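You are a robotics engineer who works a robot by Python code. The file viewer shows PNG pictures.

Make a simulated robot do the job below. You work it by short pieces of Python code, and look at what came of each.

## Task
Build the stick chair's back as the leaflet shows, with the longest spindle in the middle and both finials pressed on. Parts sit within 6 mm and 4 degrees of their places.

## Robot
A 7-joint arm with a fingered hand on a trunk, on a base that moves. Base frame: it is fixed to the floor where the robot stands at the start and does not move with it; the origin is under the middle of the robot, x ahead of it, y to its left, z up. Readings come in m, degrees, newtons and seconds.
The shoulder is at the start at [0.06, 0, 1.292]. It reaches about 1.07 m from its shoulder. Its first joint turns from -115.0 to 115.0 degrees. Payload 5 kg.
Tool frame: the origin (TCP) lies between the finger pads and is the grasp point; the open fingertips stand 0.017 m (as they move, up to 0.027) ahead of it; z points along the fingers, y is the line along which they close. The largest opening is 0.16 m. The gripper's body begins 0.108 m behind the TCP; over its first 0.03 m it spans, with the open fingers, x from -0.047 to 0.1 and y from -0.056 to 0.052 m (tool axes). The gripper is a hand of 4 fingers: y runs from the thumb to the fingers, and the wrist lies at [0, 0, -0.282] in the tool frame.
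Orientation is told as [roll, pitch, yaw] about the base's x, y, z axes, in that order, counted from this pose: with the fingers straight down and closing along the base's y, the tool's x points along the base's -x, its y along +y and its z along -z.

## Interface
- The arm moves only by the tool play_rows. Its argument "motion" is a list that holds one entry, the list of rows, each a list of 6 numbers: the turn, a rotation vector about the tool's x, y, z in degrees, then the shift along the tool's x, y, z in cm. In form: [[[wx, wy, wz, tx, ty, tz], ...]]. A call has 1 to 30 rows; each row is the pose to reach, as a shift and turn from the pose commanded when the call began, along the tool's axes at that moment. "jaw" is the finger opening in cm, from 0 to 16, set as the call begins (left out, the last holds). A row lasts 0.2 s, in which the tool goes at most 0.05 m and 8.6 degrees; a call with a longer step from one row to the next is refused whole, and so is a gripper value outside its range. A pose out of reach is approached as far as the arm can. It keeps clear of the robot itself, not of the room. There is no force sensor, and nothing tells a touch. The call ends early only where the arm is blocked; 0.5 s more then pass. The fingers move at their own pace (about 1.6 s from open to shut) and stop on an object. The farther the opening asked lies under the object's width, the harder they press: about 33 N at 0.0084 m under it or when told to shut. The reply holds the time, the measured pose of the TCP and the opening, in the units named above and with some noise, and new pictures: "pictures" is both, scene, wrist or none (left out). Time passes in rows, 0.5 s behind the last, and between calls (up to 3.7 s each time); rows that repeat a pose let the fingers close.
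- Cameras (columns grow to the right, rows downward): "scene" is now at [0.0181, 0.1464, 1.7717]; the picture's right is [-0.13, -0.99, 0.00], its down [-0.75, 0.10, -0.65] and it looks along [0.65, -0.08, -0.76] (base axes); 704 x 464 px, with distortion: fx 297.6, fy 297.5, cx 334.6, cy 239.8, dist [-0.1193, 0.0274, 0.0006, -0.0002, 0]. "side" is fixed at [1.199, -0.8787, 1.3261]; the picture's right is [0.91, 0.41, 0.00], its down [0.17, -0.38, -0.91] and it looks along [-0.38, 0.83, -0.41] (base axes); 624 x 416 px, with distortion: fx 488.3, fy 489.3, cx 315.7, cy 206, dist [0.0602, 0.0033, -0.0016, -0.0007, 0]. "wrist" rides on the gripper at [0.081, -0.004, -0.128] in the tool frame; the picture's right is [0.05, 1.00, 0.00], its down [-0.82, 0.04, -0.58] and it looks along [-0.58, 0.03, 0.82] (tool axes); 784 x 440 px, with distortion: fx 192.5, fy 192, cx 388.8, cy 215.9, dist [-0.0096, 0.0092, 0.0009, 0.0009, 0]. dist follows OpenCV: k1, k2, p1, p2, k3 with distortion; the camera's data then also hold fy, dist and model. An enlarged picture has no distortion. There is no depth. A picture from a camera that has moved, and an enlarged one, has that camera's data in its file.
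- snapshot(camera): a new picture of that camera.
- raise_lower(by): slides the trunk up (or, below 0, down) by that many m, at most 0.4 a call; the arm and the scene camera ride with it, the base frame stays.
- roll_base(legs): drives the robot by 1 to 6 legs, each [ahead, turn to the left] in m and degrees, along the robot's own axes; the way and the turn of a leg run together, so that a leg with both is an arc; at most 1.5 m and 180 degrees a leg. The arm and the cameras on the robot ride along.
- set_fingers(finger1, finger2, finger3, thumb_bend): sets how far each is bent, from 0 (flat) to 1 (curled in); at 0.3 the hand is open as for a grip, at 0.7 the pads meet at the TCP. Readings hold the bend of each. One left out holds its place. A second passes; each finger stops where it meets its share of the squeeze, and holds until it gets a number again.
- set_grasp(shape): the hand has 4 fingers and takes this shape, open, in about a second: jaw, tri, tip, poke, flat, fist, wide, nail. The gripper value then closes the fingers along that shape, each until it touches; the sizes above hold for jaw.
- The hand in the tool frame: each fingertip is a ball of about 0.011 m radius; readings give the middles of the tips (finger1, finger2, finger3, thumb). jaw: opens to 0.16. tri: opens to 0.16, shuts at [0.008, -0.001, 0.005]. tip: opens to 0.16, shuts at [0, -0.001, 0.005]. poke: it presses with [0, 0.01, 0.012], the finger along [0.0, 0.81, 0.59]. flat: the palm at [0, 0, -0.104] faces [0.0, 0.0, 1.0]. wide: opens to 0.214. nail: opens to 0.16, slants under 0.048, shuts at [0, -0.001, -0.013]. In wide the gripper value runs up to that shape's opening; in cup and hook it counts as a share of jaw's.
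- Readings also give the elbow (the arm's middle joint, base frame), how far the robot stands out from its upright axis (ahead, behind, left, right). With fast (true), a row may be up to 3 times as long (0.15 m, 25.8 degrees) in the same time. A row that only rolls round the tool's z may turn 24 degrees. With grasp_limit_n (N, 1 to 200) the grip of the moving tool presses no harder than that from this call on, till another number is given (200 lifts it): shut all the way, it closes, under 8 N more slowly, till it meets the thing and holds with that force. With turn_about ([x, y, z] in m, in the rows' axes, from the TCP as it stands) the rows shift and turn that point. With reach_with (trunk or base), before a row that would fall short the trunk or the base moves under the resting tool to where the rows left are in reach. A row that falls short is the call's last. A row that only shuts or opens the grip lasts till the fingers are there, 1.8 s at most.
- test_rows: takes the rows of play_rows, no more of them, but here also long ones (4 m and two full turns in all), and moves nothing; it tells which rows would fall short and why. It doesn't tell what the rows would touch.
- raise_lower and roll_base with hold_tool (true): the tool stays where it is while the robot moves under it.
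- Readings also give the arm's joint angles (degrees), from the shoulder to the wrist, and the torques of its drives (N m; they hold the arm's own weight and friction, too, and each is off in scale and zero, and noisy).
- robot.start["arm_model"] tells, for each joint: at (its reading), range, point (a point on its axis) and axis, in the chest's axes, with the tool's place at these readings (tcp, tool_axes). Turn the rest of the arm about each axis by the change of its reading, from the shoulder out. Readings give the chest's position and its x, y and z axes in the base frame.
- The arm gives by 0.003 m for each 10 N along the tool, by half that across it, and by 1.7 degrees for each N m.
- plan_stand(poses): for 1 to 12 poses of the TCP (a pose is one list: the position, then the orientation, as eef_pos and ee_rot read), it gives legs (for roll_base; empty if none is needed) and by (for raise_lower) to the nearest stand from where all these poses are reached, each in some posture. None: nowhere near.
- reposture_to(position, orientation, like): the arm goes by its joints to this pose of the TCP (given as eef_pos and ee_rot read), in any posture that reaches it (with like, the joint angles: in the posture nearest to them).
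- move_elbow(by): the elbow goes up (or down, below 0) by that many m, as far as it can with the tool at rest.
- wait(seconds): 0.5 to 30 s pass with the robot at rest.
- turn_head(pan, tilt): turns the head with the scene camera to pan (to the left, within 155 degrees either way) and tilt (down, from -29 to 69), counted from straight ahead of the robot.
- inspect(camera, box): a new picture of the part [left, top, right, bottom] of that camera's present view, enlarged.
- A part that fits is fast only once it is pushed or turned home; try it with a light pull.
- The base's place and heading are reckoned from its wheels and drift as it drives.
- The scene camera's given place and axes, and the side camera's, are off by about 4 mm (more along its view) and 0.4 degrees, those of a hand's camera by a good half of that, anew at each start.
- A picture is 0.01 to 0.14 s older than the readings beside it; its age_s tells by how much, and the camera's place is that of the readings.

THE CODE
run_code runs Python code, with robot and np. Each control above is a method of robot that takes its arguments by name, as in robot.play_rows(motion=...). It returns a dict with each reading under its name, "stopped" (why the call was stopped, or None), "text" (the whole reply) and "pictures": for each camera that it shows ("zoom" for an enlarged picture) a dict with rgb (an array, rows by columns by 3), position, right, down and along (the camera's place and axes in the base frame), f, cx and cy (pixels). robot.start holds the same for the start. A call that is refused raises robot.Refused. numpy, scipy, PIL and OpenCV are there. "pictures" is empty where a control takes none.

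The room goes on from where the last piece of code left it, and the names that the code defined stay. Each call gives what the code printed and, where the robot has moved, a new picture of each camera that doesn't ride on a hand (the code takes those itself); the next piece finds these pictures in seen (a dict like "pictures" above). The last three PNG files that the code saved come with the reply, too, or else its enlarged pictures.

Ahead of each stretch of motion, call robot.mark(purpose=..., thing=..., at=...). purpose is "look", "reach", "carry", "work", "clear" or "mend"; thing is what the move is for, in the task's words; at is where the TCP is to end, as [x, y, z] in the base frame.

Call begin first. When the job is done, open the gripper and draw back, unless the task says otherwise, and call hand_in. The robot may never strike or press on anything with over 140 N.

Request:
begin()

```text
The code runs in /workdir/runs/start0.
clock: 0.0
eef_pos: [0.4495, -0.2662, 1.1415]
ee_rot: [0.0, 0.0, -0.1]
opening: 0.16
shape: jaw
bend: [0.3, 0.3, 0.3, 0.3]
fingertips: [[0.0298, 0.0899, 0.0068], [-0.0001, 0.0901, 0.0064], [-0.0302, 0.0905, 0.0064], [0.0003, -0.0923, 0.0043]]
joint angles: [36.3, 16.7, 2.1, 114.4, -16.0, 57.2, -138.9]
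joint torques: [1.5, -26.6, 0.02, -10.6, 0.06, -0.05, -0.36]
elbow: [0.1825, -0.0899, 1.6537]
trunk travel left (down, up): [-0.901, 0.089]
robot x, y, heading: [0.0019, -0.0044, -0.1]
stands out: [0.516, 0.302, 0.345, 0.374]
chest position: [0.0008, -0.0004, 1.2932]
chest axes: [[1.0, 0.0, 0.0], [0.0, 1.0, 0.0], [0.0, 0.0, 1.0]]
head pan, tilt: [-7.4, 49.1]
at 0 s; pictures: scene, side
```

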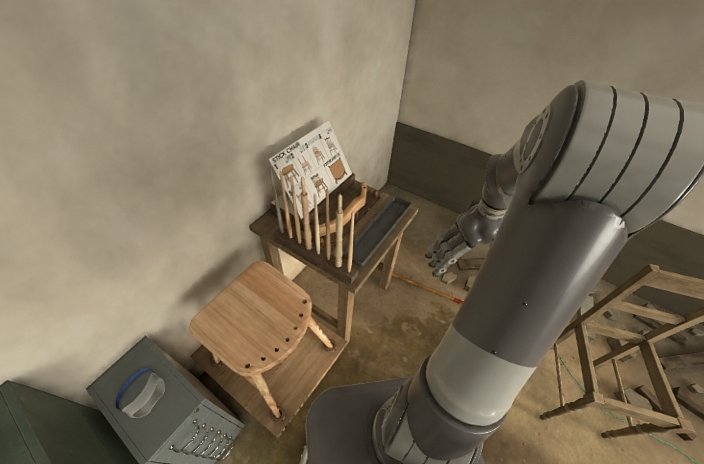

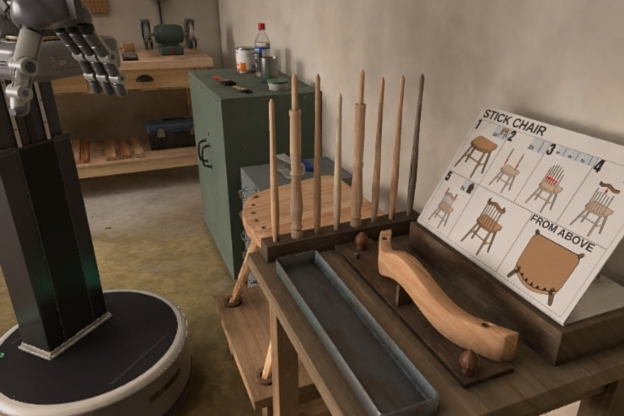

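```python
from PIL import Image
import cv2, json
print(robot.start.keys())
print(robot.start["arm_model"])
def save(p,name): Image.fromarray(p['rgb']).save(name)
r=robot.inspect(camera="side",box=[410,95,624,330]); save(r['pictures']['zoom'],'a.png'); print({k:v for k,v in r['pictures']['zoom'].items() if k!='rgb'}, r['pictures']['zoom']['rgb'].shape)
r=robot.inspect(camera="side",box=[240,60,440,270]); save(r['pictures']['zoom'],'b.png')
r=robot.inspect(camera="scene",box=[180,110,430,400]); save(r['pictures']['zoom'],'c.png')
```

```text
dict_keys(['stopped', 'text', 'clock', 'eef_pos', 'ee_rot', 'opening', 'shape', 'bend', 'fingertips', 'joint angles', 'joint torques', 'elbow', 'trunk travel left (down, up)', 'robot x, y, heading', 'stands out', 'chest position', 'chest axes', 'head pan, tilt', 'pictures', 'arm_model'])
{'at': [36.25, 16.66, 2.12, 114.4, -16.03, 57.16, -138.93], 'range': [[-112.0, 112.0], [-18.0, 155.0], [-147.0, 147.0], [2.0, 147.0], [-164.0, 164.0], [-164.0, 164.0], [-172.0, 172.0]], 'point': [[0.06, 0.0, -0.0999], [0.06, 0.0, 0.0001], [0.0868, -0.0197, 0.1113], [0.1808, -0.0868, 0.3594], [0.281, -0.1543, 0.3066], [0.4487, -0.2661, 0.1311], [0.4487, -0.2661, 0.0611]], 'axis': [[0.0, 0.0, -1.0], [0.5913, 0.8064, 0.0], [0.2312, -0.1695, 0.958], [0.5624, 0.8268, 0.0106], [0.6275, -0.4184, -0.6567], [0.6532, 0.5687, -0.4999], [0.0003, 0.0001, -1.0]], 'slides': [False, False, False, False, False, False, False], 'tcp': [0.4488, -0.2661, -0.1507], 'tool_axes': [[-1.0, 0.0003, -0.0003], [0.0003, 1.0, 0.0001], [0.0003, 0.0001, -1.0]]}
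{'position': array([ 1.199 , -0.8787,  1.3261]), 'right': array([0.9101, 0.4145, 0.    ]), 'down': array([ 0.1711, -0.3757, -0.9108]), 'along': array([-0.3775,  0.8289, -0.4128]), 'f': 866.4, 'cx': 63.9, 'cy': 195.2, 'age_s': 0.097} (414, 624, 3)
at 0 s; pictures: a.png, b.png, c.png
```

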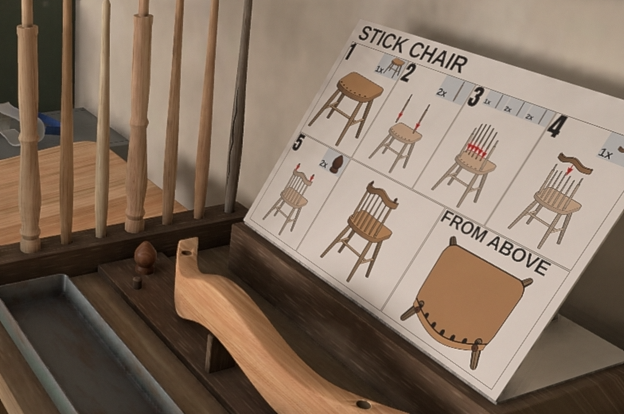

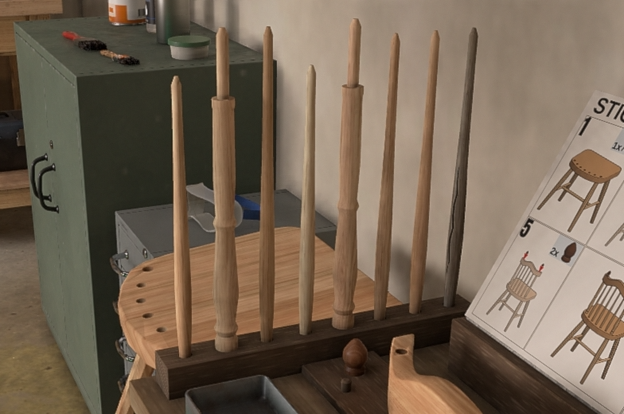

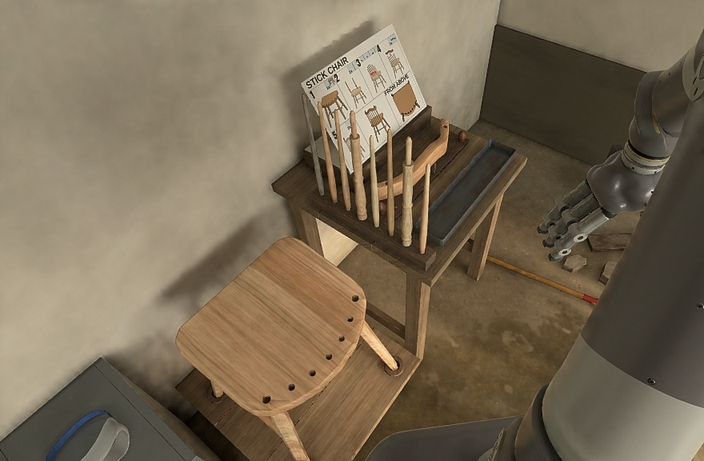

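```python
def zoom(cam,box,name=None,up=1):
    r=robot.inspect(camera=cam,box=[int(b) for b in box]); p=r['pictures']['zoom']
    if name:
        im=Image.fromarray(p['rgb'])
        if up!=1: im=im.resize((int(im.width*up),int(im.height*up)),Image.LANCZOS)
        im.save(name)
    return p
zoom("side",[455,110,560,200],'a.png',2)
zoom("side",[520,130,624,240],'b.png',2)
zoom("side",[420,170,600,310],'c.png',2)
```

```text
at 0 s; pictures: a.png, b.png, c.png
```

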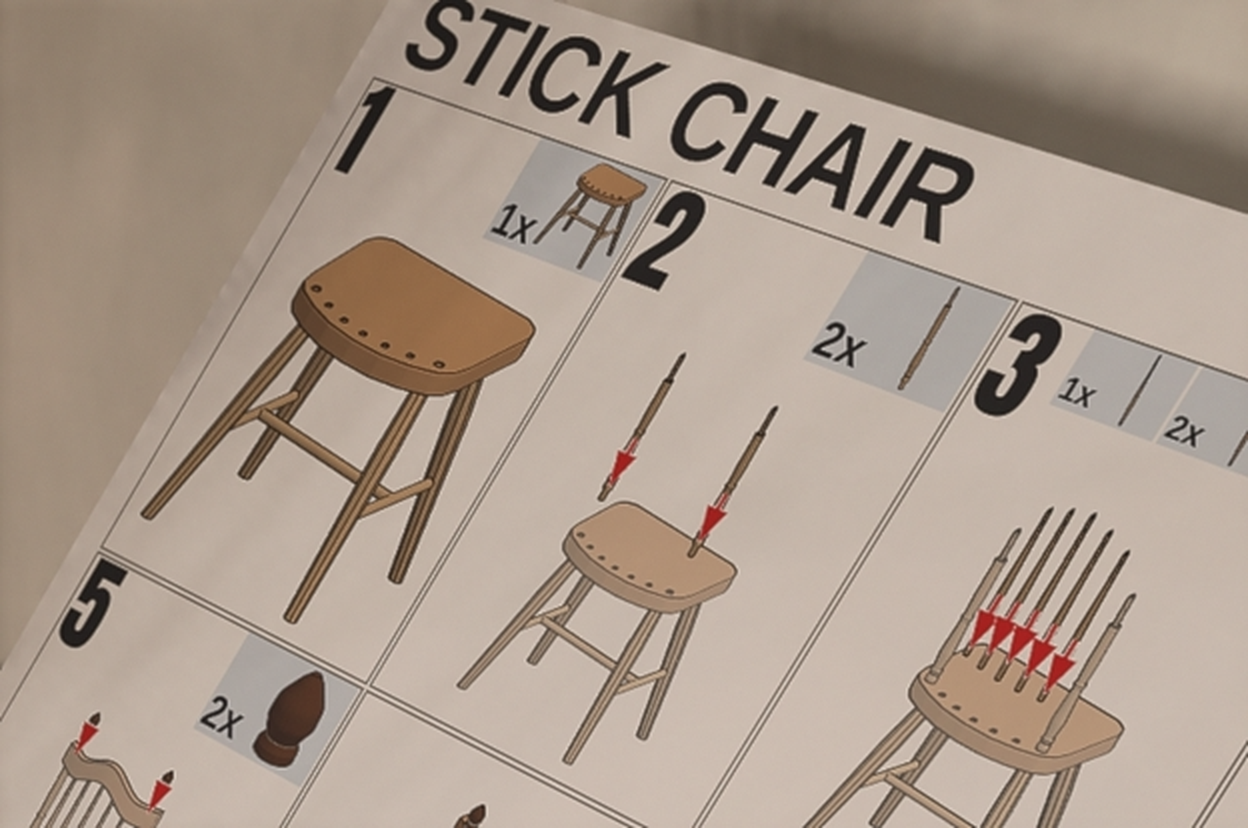

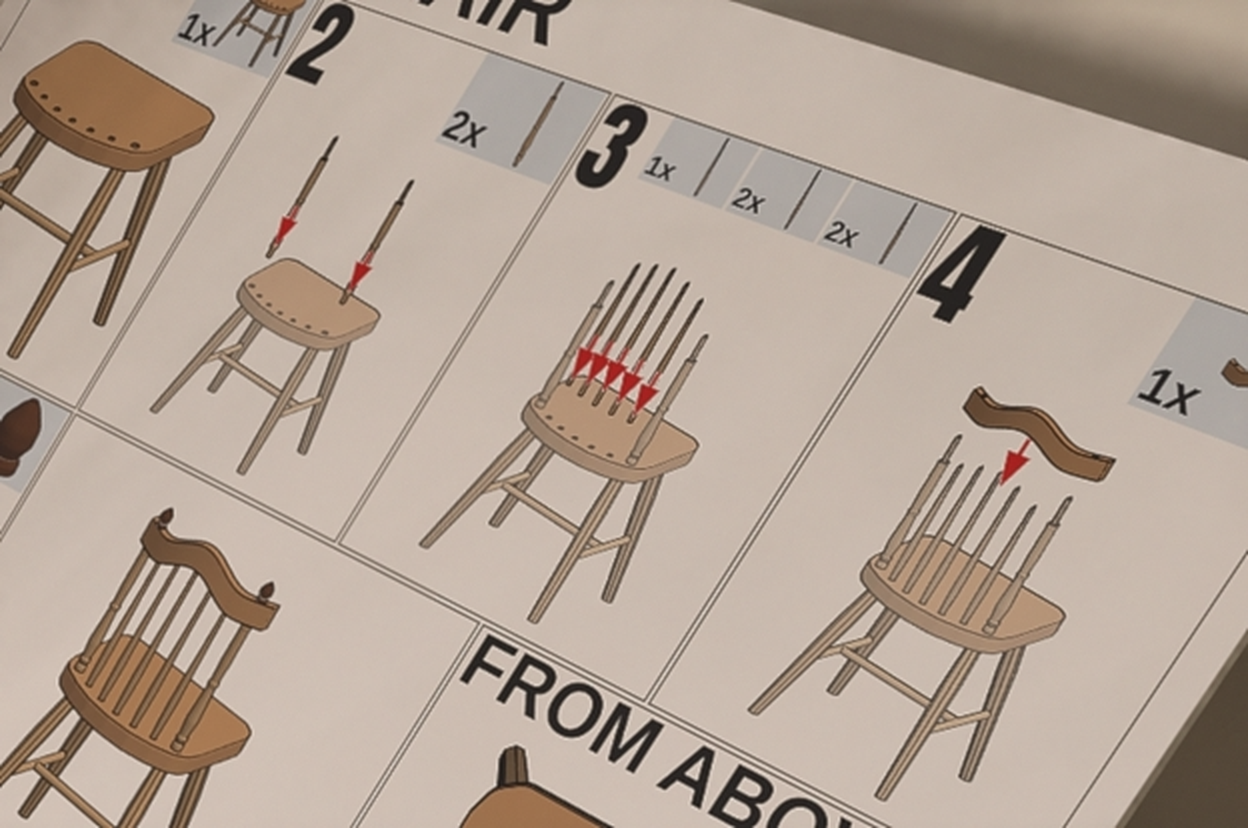

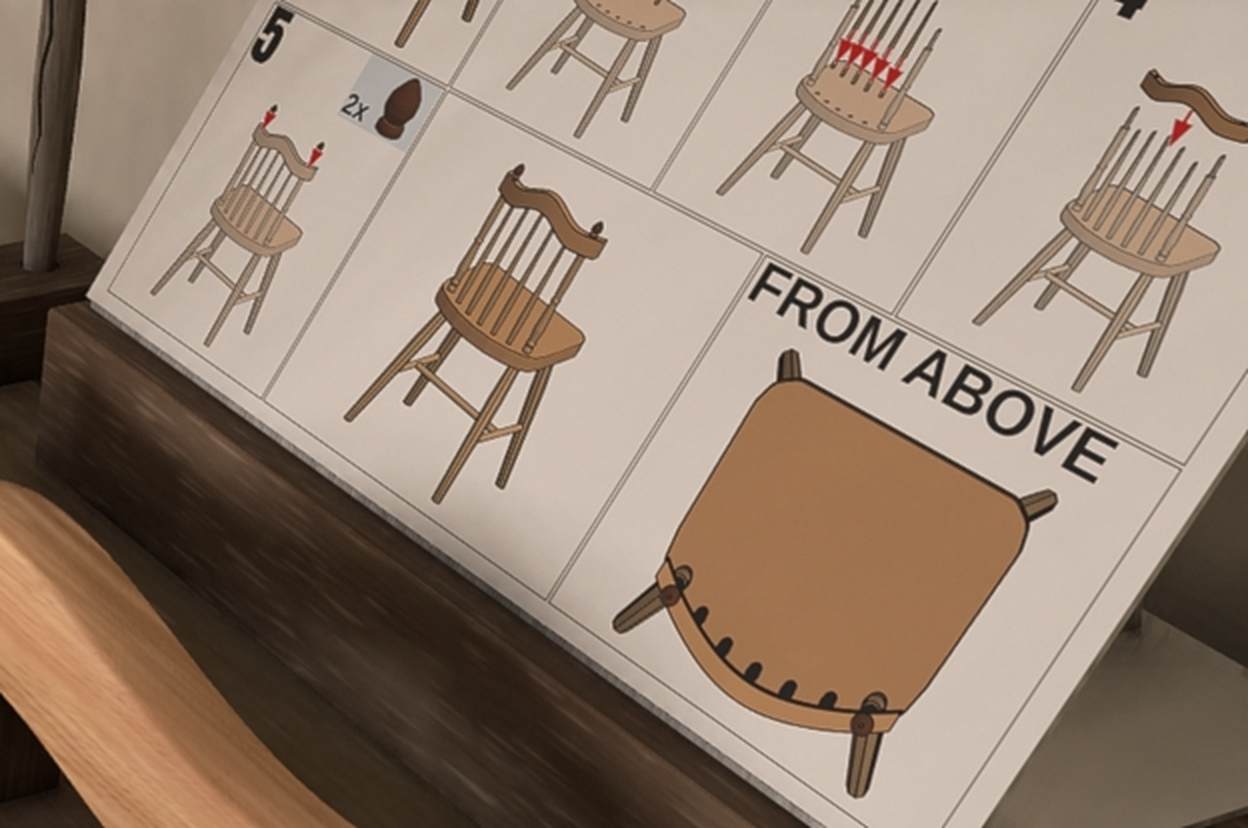

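```python
zoom("side",[340,220,540,400],'a.png',2)
zoom("side",[255,160,430,270],'b.png',2)
zoom("side",[255,60,435,170],'c.png',2)
```

```text
at 0 s; pictures: a.png, b.png, c.png
```

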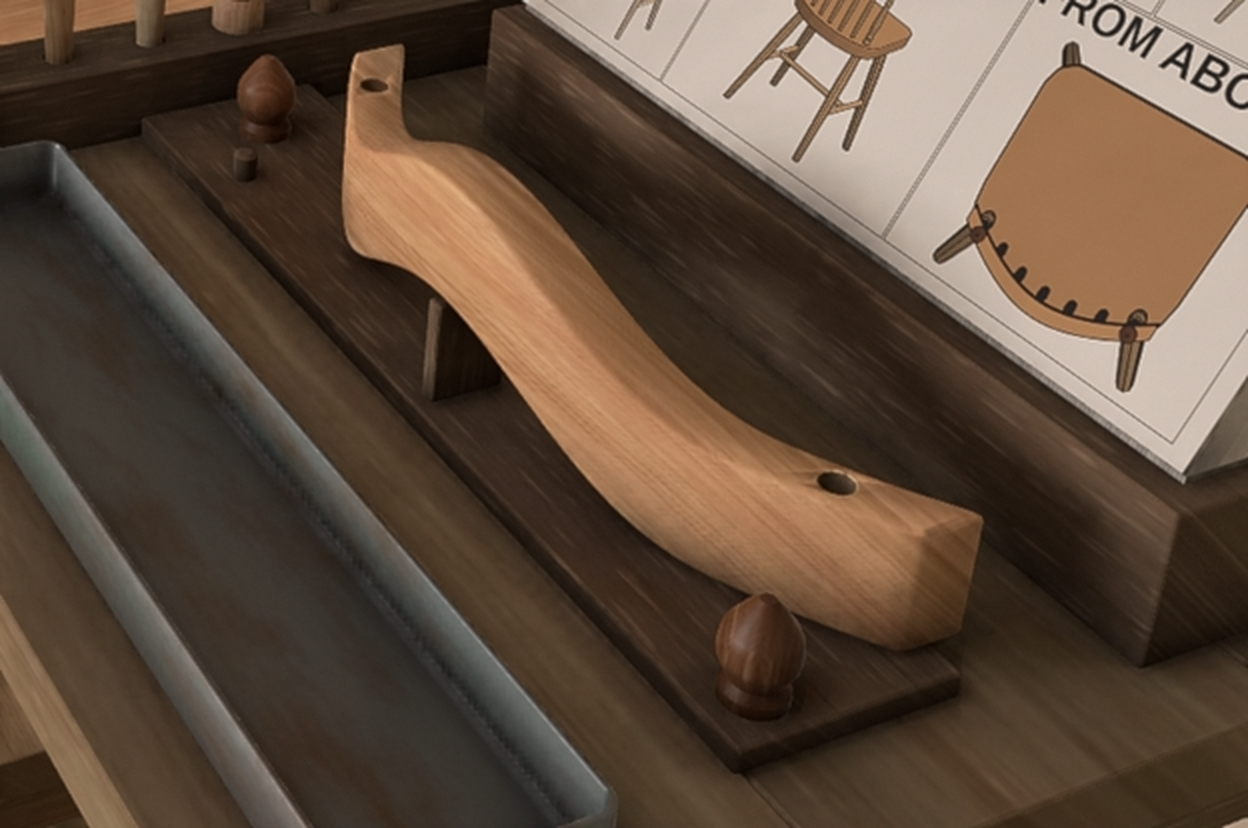

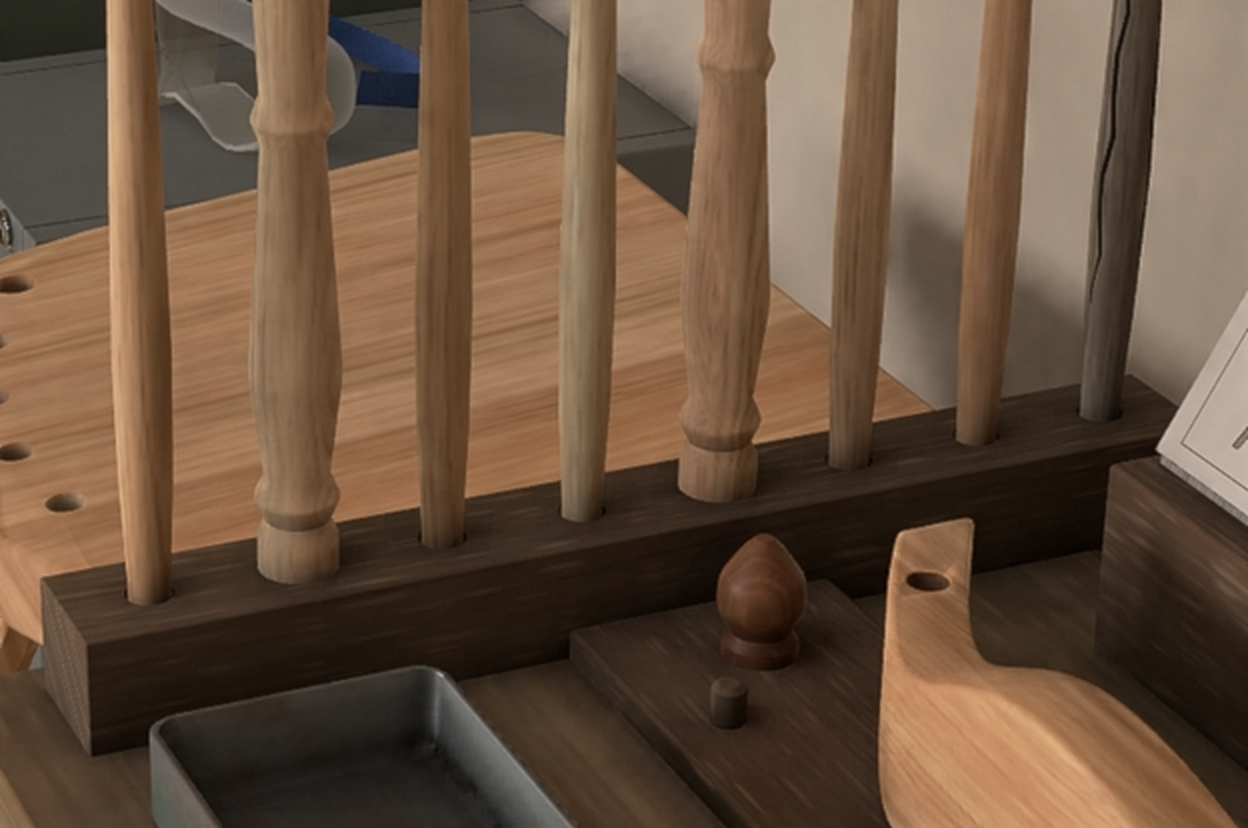

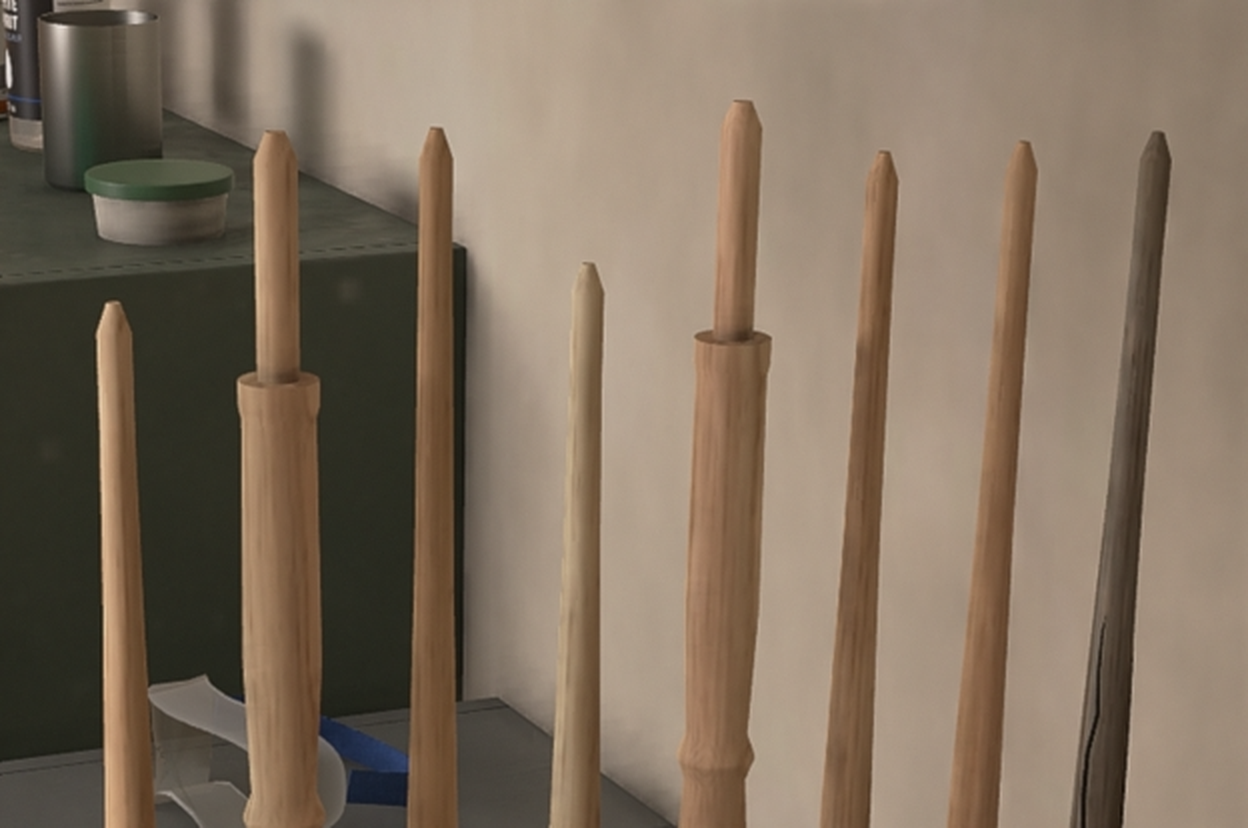

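```python
zoom("scene",[220,285,340,385],'a.png',2)
zoom("scene",[255,160,385,285],'b.png',2)
zoom("scene",[310,170,425,270],'c.png',2)
```

```text
at 0 s; pictures: a.png, b.png, c.png
```

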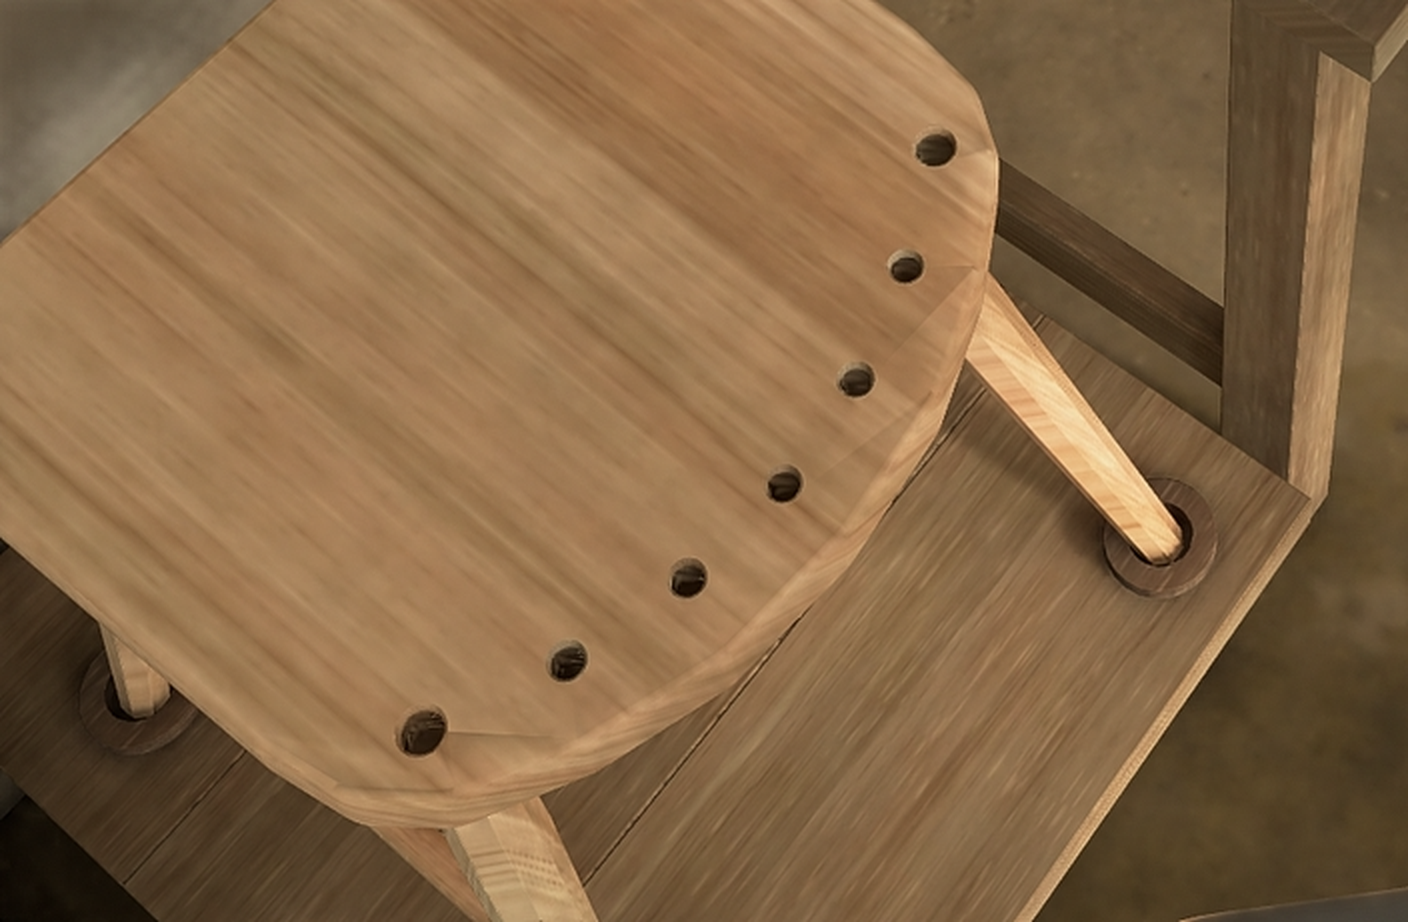

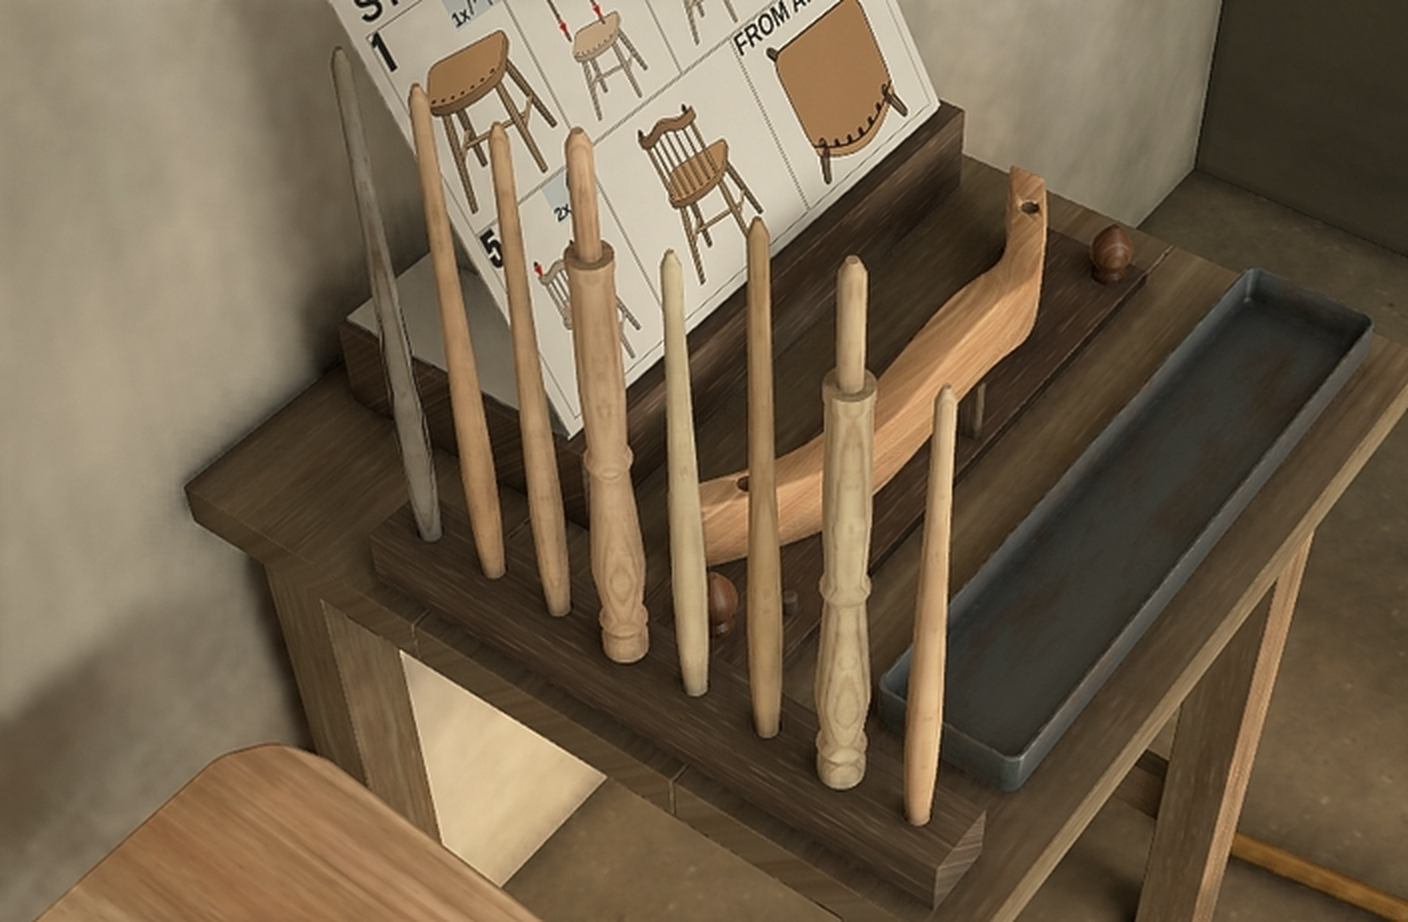

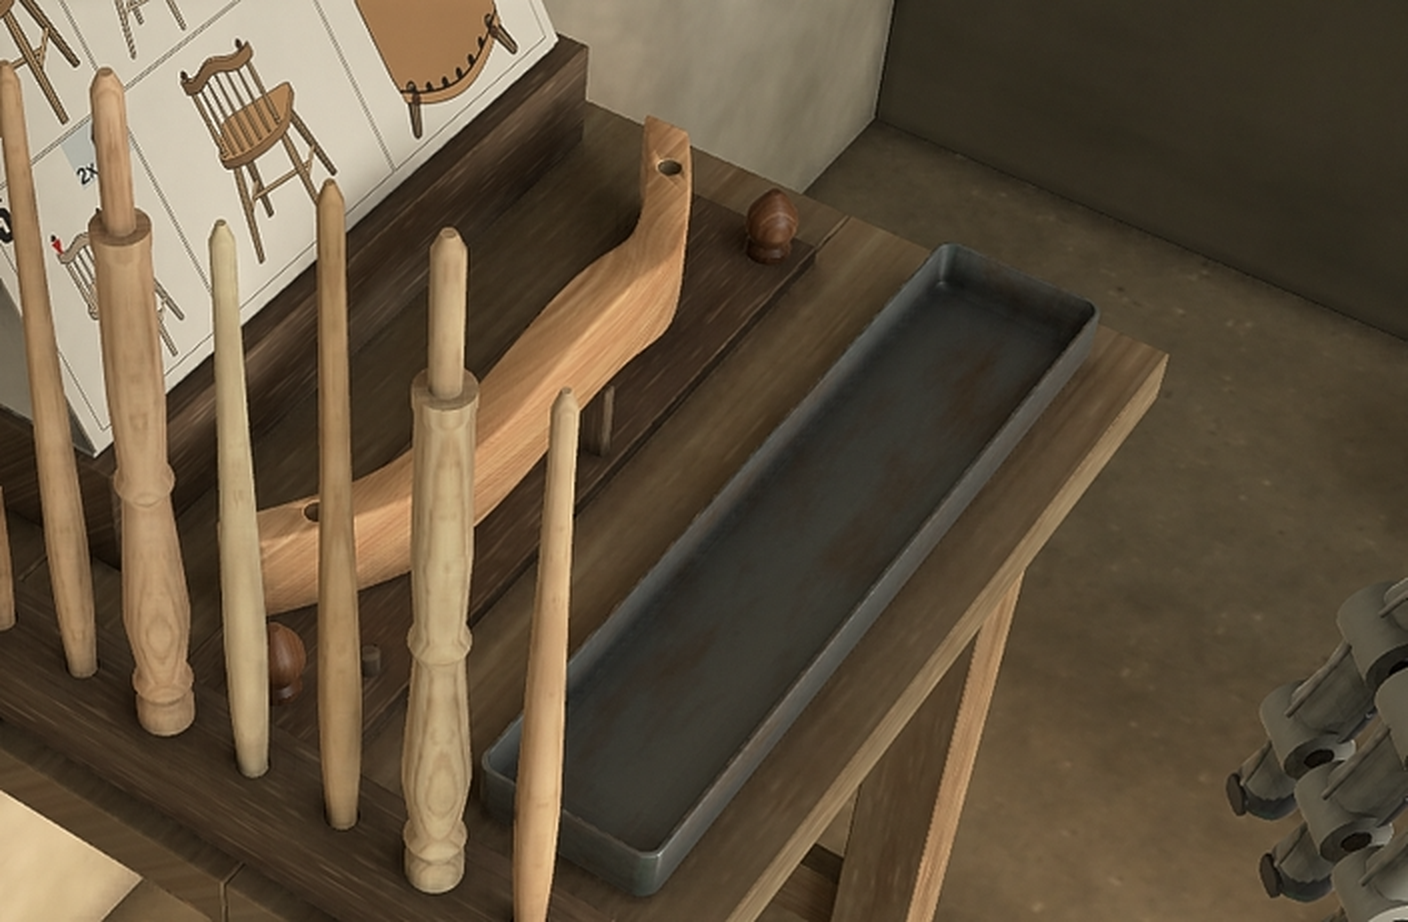

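```python
Z={}
def zoom(cam,box,name=None,up=2,key=None):
    r=robot.inspect(camera=cam,box=[int(round(b)) for b in box]); p=r['pictures']['zoom']; p['up']=up
    if name:
        im=Image.fromarray(p['rgb'])
        if up!=1: im=im.resize((int(im.width*up),int(im.height*up)),Image.LANCZOS)
        im.save(name)
    if key: Z[key]=p
    return p
def ray(p,u,v,up=None):
    up=p.get('up',1) if up is None else up
    u=(u+0.5)/up-0.5; v=(v+0.5)/up-0.5
    if 'dist' in p and p['dist'] is not None:
        K=np.array([[p['f'],0,p['cx']],[0,p.get('fy',p['f']),p['cy']],[0,0,1]])
        x,y=cv2.undistortPoints(np.array([[[u,v]]],float),K,np.array(p['dist'],float))[0,0]
    else:
        x=(u-p['cx'])/p['f']; y=(v-p['cy'])/p['f']
    d=x*np.array(p['right'])+y*np.array(p['down'])+np.array(p['along'])
    return np.array(p['position'],float),d/np.linalg.norm(d)
def proj(p,X,up=None):
    up=p.get('up',1) if up is None else up
    X=np.atleast_2d(X)-np.array(p['position'])
    c=np.stack([X@p['right'],X@p['down'],X@p['along']],1)
    if 'dist' in p and p['dist'] is not None:
        K=np.array([[p['f'],0,p['cx']],[0,p.get('fy',p['f']),p['cy']],[0,0,1]])
        uv=cv2.projectPoints(c,np.zeros(3),np.zeros(3),K,np.array(p['dist'],float))[0][:,0]
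    else:
        uv=np.stack([c[:,0]/c[:,2]*p['f']+p['cx'],c[:,1]/c[:,2]*p['f']+p['cy']],1)
    return (uv+0.5)*up-0.5
def tri(*rays):
    A=np.zeros((3,3));b=np.zeros(3)
    for o,d in rays:
        M=np.eye(3)-np.outer(d,d);A+=M;b+=M@o
    X=np.linalg.solve(A,b)
    return X,[round(float(np.linalg.norm(np.cross(X-o,d)))*1000,1) for o,d in rays]
def onz(r,z):
    o,d=r; return o+d*(z-o[2])/d[2]
np.set_printoptions(precision=4,suppress=True,linewidth=160)
zoom("side",[255,160,430,270],key='s_feet')
zoom("side",[255,60,435,170],key='s_tips')
zoom("side",[340,220,540,400],key='s_rail')
zoom("scene",[220,285,340,385],key='c_seat')
zoom("scene",[255,160,385,285],key='c_rack')
zoom("scene",[310,170,425,270],key='c_rail')
st=[(113,302),(273,131),(436,128),(588,263),(742,101),(884,152),(1024,142),(1158,132)]
ct=[(946,388),(851,260),(758,220),(669,252),(577,131),(498,125),(417,87),(339,50)]
sf=[(150,596),(298,570),(443,540),(583,514),(717,489),(850,462),(977,438),(1101,414)]
cf=[(917,817),(840,773),(766,730),(694,688),(625,649),(559,610),(493,571),(429,535)]
for i in range(8):
    a=tri(ray(Z['s_tips'],*st[i]),ray(Z['c_rack'],*ct[i])); b=tri(ray(Z['s_feet'],*sf[i]),ray(Z['c_rack'],*cf[i]))
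    print(i,a,b,np.linalg.norm(a[0]-b[0]))
print('rail holes',tri(ray(Z['s_rail'],837,483),ray(Z['c_rail'],670,167)),tri(ray(Z['s_rail'],374,85),ray(Z['c_rail'],314,511)))
print('finial',tri(ray(Z['s_rail'],764,595),ray(Z['c_rail'],775,190)))
print({k:v for k,v in robot.start['pictures']['scene'].items() if k!='rgb'}, robot.start['pictures'].keys())
zoom("side",[230,170,330,270],'a.png',key='s_seat')
zoom("side",[0,0,160,130],'b.png',key='s_hand')
zoom("scene",[410,190,520,290],'c.png',key='c_hand')
```

```text
0 (array([0.6975, 0.    , 1.1097]), [0.8, 0.8]) (array([0.6966, 0.0005, 0.7807]), [0.2, 0.2]) 0.329029328534917
1 (array([0.7331, 0.0376, 1.1565]), [0.2, 0.2]) (array([0.7322, 0.0386, 0.78  ]), [0.5, 0.5]) 0.37653469387222227
2 (array([0.769 , 0.0745, 1.1539]), [0.7, 0.7]) (array([0.7676, 0.0768, 0.7806]), [0.3, 0.3]) 0.373332604180493
3 (array([0.8041, 0.1132, 1.1096]), [0.2, 0.2]) (array([0.8034, 0.1149, 0.7805]), [0.5, 0.5]) 0.32916935735687397
4 (array([0.8399, 0.1504, 1.156 ]), [0.1, 0.1]) (array([0.8383, 0.1528, 0.7801]), [0.5, 0.5]) 0.37599072209052775
5 (array([0.8752, 0.1878, 1.1369]), [0.3, 0.3]) (array([0.8739, 0.1903, 0.7806]), [0.1, 0.1]) 0.35635449904554156
6 (array([0.9106, 0.2259, 1.1368]), [0.3, 0.3]) (array([0.9095, 0.2284, 0.7808]), [0.5, 0.5]) 0.3559622553940953
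7 (array([0.9456, 0.2639, 1.1369]), [0.0, 0.0]) (array([0.9448, 0.2669, 0.7806]), [0.5, 0.5]) 0.3562505114554558
rail holes (array([ 1.1806, -0.156 ,  0.8065]), [0.9, 0.9]) (array([0.9385, 0.0698, 0.8071]), [0.8, 0.8])
finial (array([ 1.1654, -0.2141,  0.7956]), [0.4, 0.4])
{'position': array([0.0181, 0.1464, 1.7717]), 'right': array([-0.1282, -0.9918,  0.    ]), 'down': array([-0.7495,  0.0969, -0.6549]), 'along': array([ 0.6495, -0.0839, -0.7557]), 'f': 297.6, 'cx': 334.6, 'cy': 239.8, 'fy': 297.5, 'dist': array([-0.1193,  0.0274,  0.0006, -0.0002,  0.    ]), 'model': 'radial', 'age_s': 0.093} dict_keys(['scene', 'wrist', 'side'])
at 0 s; pictures: a.png, b.png, c.png
```

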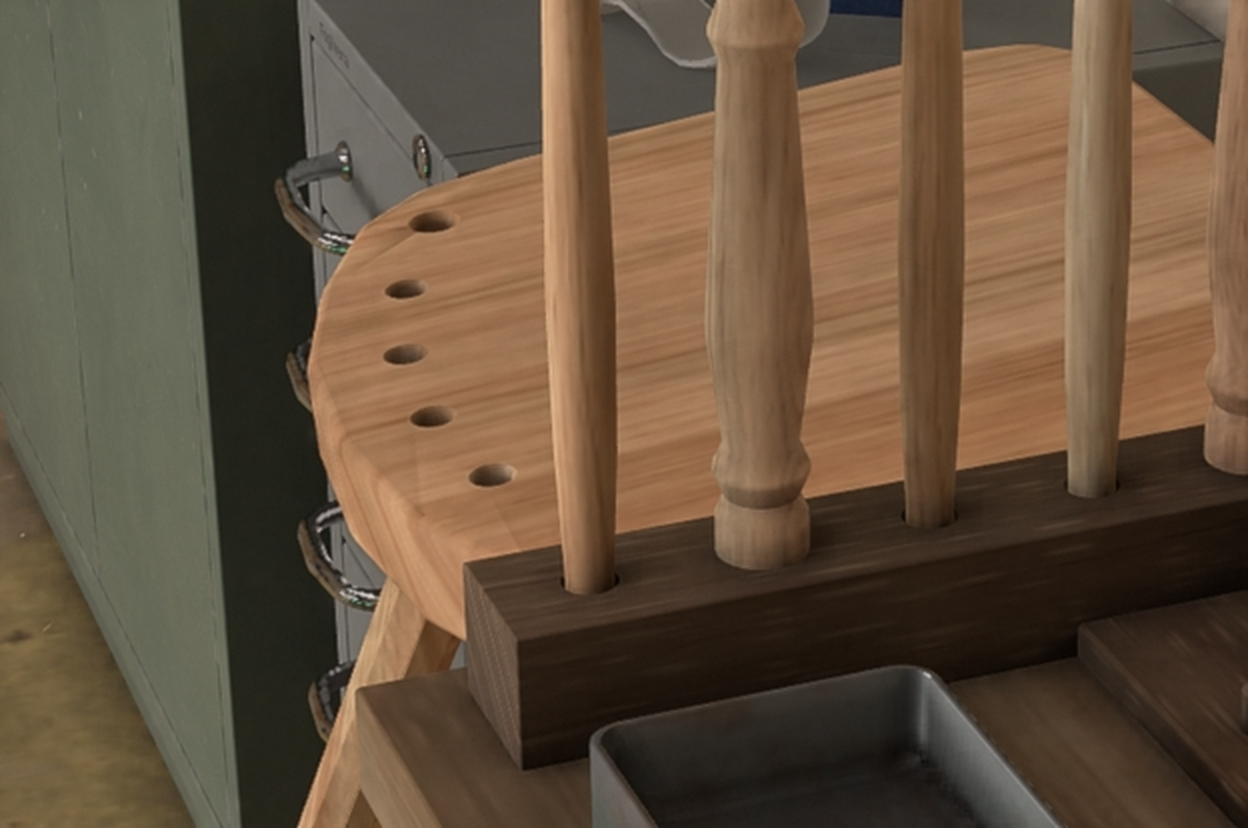

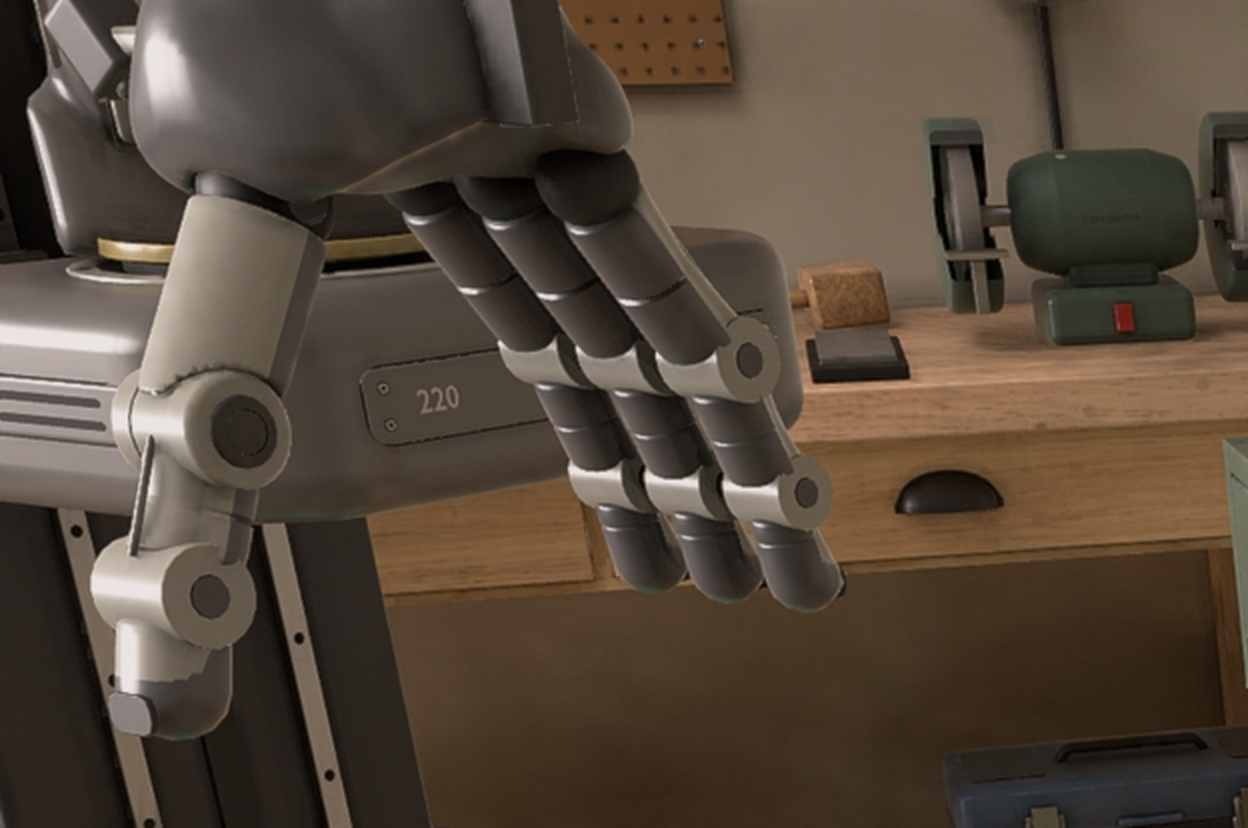

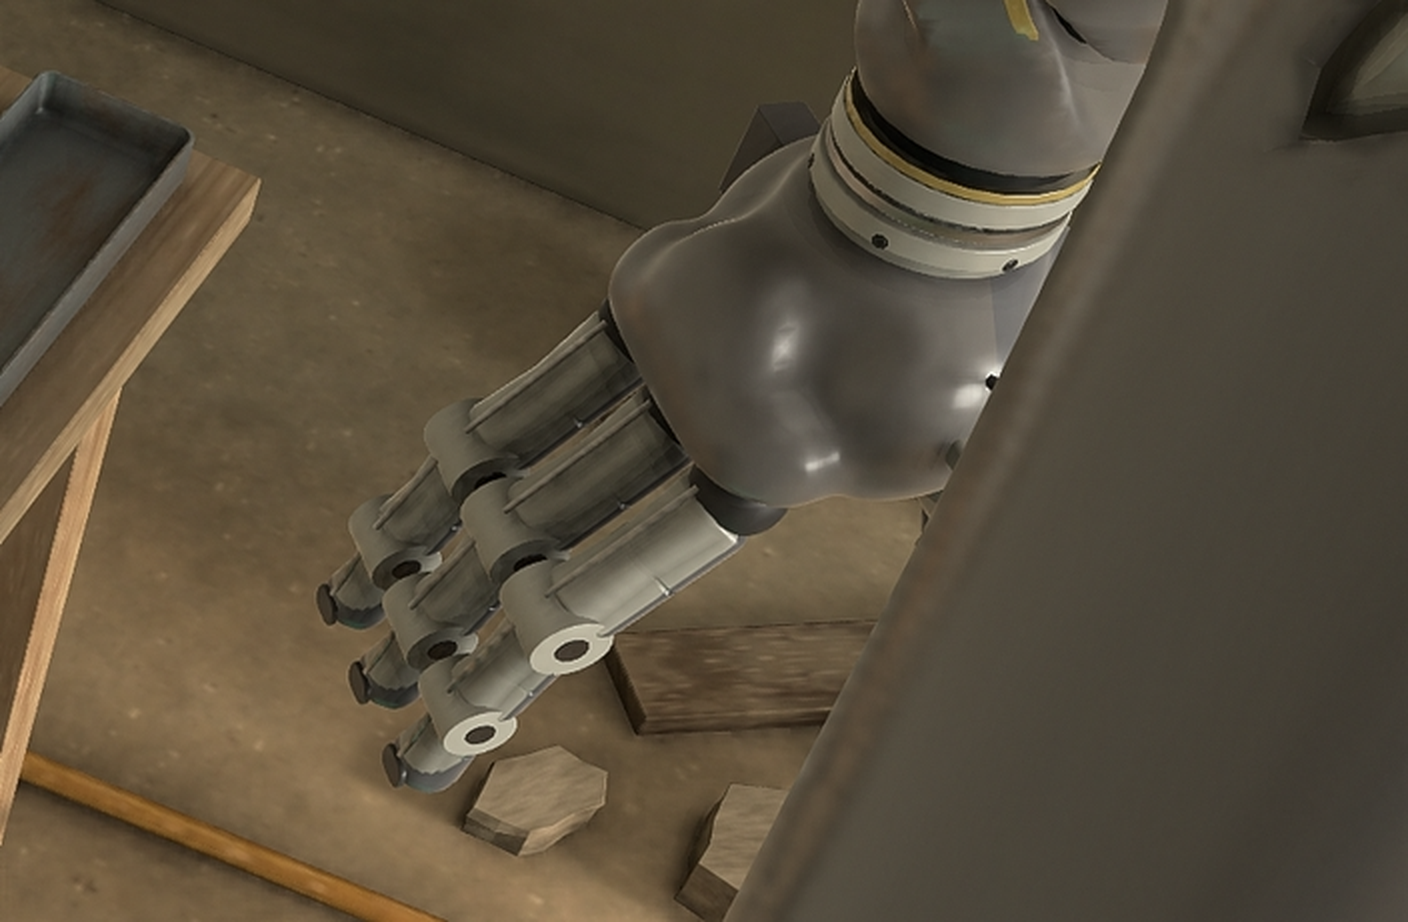

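```python
ch=[(422,732),(567,661),(688,578),(784,484),(855,380),(905,266),(936,147)]
sh=[(433,221),(405,289),(405,354),(432,416),(492,475)]
for i in range(5): print(i,tri(ray(Z['s_seat'],*sh[i]),ray(Z['c_seat'],*ch[i])))
r=robot.snapshot(camera='wrist'); print(r['text']); w=r['pictures']['wrist']; print({k:v for k,v in w.items() if k!='rgb'})
Image.fromarray(w['rgb']).resize((1568,880)).save('a.png')
from scipy.spatial.transform import Rotation as Rot
R0=np.diag([-1.,1,-1])
def Rof(e): return Rot.from_euler('xyz',e,degrees=True).as_matrix()@R0
def eof(R): return Rot.from_matrix(R@R0.T).as_euler('xyz',degrees=True)
P=np.array(r['eef_pos']);R=Rof(r['ee_rot']);tips=P+np.array(r['fingertips'])@R.T
print(tips);print(proj(Z['s_hand'],tips));print(proj(Z['c_hand'],tips))
```

```text
0 (array([0.3951, 0.4155, 0.677 ]), [2.5, 2.5])
1 (array([0.4169, 0.3579, 0.6746]), [2.8, 2.8])
2 (array([0.4461, 0.3085, 0.673 ]), [2.4, 2.4])
3 (array([0.4824, 0.2671, 0.6725]), [2.3, 2.3])
4 (array([0.5264, 0.2345, 0.6724]), [2.1, 2.1])
taken
{'position': array([ 0.368 , -0.2712,  1.2694]), 'right': array([-0.052 ,  0.9987, -0.0005]), 'down': array([0.8152, 0.0428, 0.5777]), 'along': array([ 0.5769,  0.0297, -0.8163]), 'f': 192.5, 'cx': 388.8, 'cy': 215.9, 'fy': 192.0, 'dist': array([-0.0096,  0.0092,  0.0009,  0.0009,  0.    ]), 'model': 'radial', 'age_s': 0.099}
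Traceback (most recent call last):
  File "code6", line 11, in <module>
    P=np.array(r['eef_pos']);R=Rof(r['ee_rot']);tips=P+np.array(r['fingertips'])@R.T
               ~^^^^^^^^^^^
KeyError: 'eef_pos'
at 0 s; pictures: a.png
```

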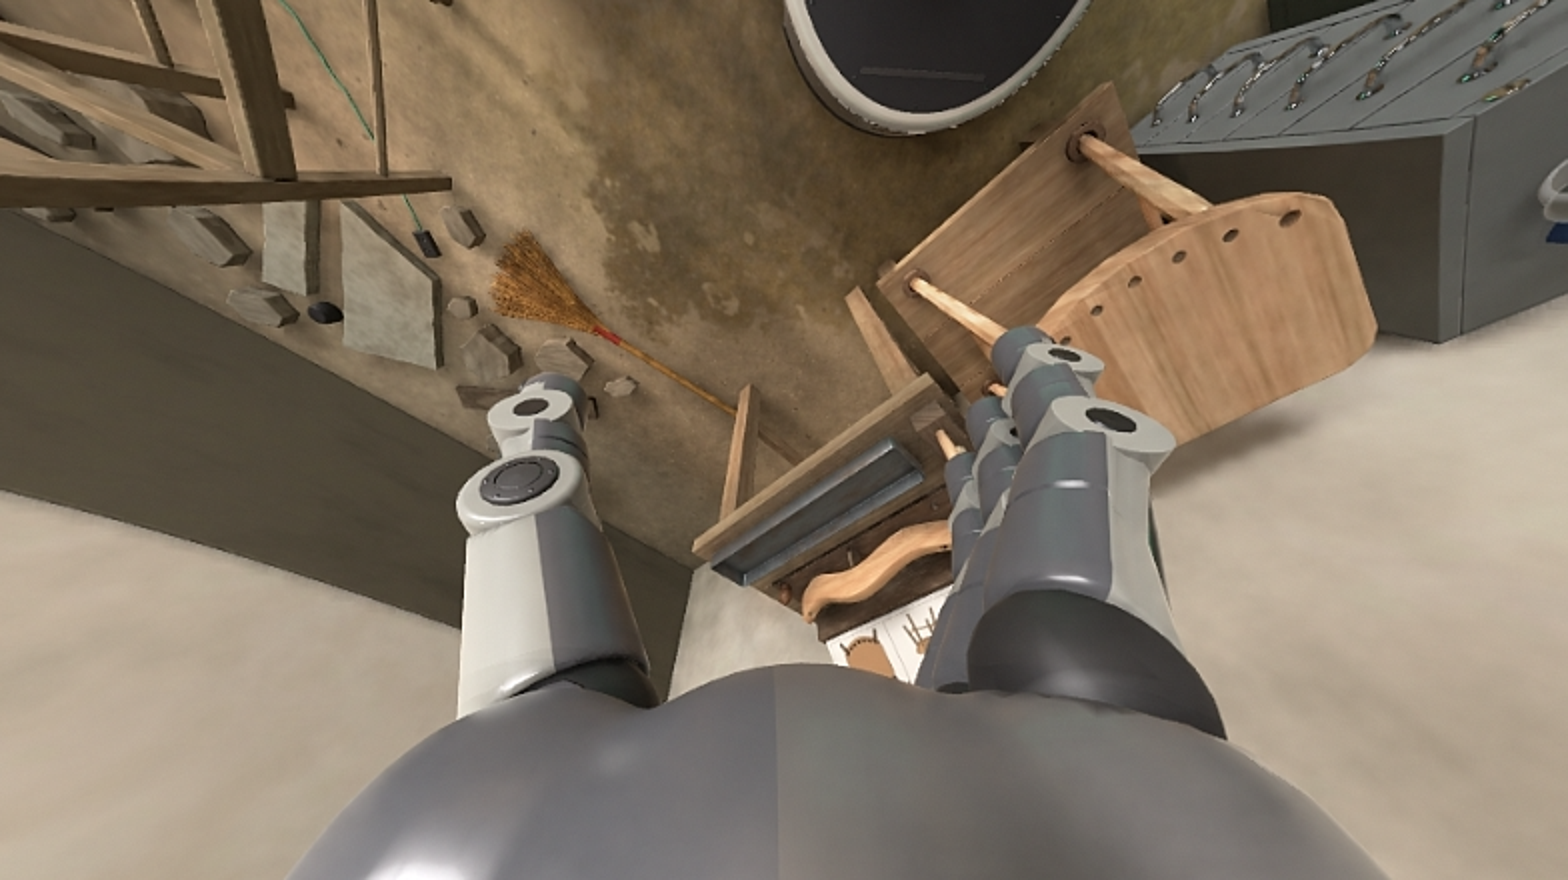

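```python
S0=robot.start
P=np.array(S0['eef_pos']);R=Rof(S0['ee_rot']);tips=P+np.array(S0['fingertips'])@R.T
print(tips);print(proj(Z['s_hand'],tips));print(proj(Z['c_hand'],tips))
sc0=robot.snapshot(camera='scene')['pictures']['scene']; sd0=robot.snapshot(camera='side')['pictures']['side']; wr0=w
a=np.radians(47.0); U=np.array([np.cos(a),np.sin(a),0]); V=np.array([np.sin(a),-np.cos(a),0])
def topview(p,z,x0=-0.6,x1=1.6,y0=-1.3,y1=0.9,res=0.0025):
    xs=np.arange(x1,x0,-res); ys=np.arange(y1,y0,-res)
    X,Y=np.meshgrid(xs,ys,indexing='ij'); pts=np.stack([X.ravel(),Y.ravel(),np.full(X.size,z)],1)
    uv=proj(p,pts,1).astype(np.float32); c=(pts-p['position'])@p['along']; rr=np.linalg.norm(np.cross(pts-p['position'],p['along']),axis=1)
    uv[(c<0.05)|(rr/np.maximum(c,1e-3)>2.6)]=-10
    im=cv2.remap(p['rgb'],uv[:,0].reshape(X.shape),uv[:,1].reshape(X.shape),cv2.INTER_CUBIC)
    for x in np.arange(-0.4,1.6,0.2):
        i=int((x1-x)/res); cv2.line(im,(0,i),(im.shape[1],i),(255,255,0),1); cv2.putText(im,'%.1f'%x,(2,i-2),0,0.4,(255,255,255))
    for y in np.arange(-1.2,0.9,0.2):
        j=int((y1-y)/res); cv2.line(im,(j,0),(j,im.shape[0]),(255,255,0),1); cv2.putText(im,'%.1f'%y,(j+2,12),0,0.4,(255,255,255))
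    for cx,cy in [(0,0),(0.393,-0.312)]:
        cv2.circle(im,(int((y1-cy)/res),int((x1-cx)/res)),int(0.33/res),(255,0,0),1)
    return im
Image.fromarray(topview(sc0,0)).save('a.png');Image.fromarray(topview(wr0,0)).save('b.png');Image.fromarray(topview(sd0,0)).save('c.png')
```

```text
[[ 0.4199 -0.1762  1.1347]
 [ 0.4498 -0.1761  1.1351]
 [ 0.4799 -0.1758  1.1351]
 [ 0.449  -0.3585  1.1372]]
[[659.1571 567.0555]
 [733.6972 573.9119]
 [811.2799 582.2257]
 [180.2225 698.9199]]
[[426.7238 747.0908]
 [391.5348 665.2473]
 [356.8568 587.6335]
 [965.3947 601.6844]]
at 0 s; pictures: a.png, b.png, c.png
```

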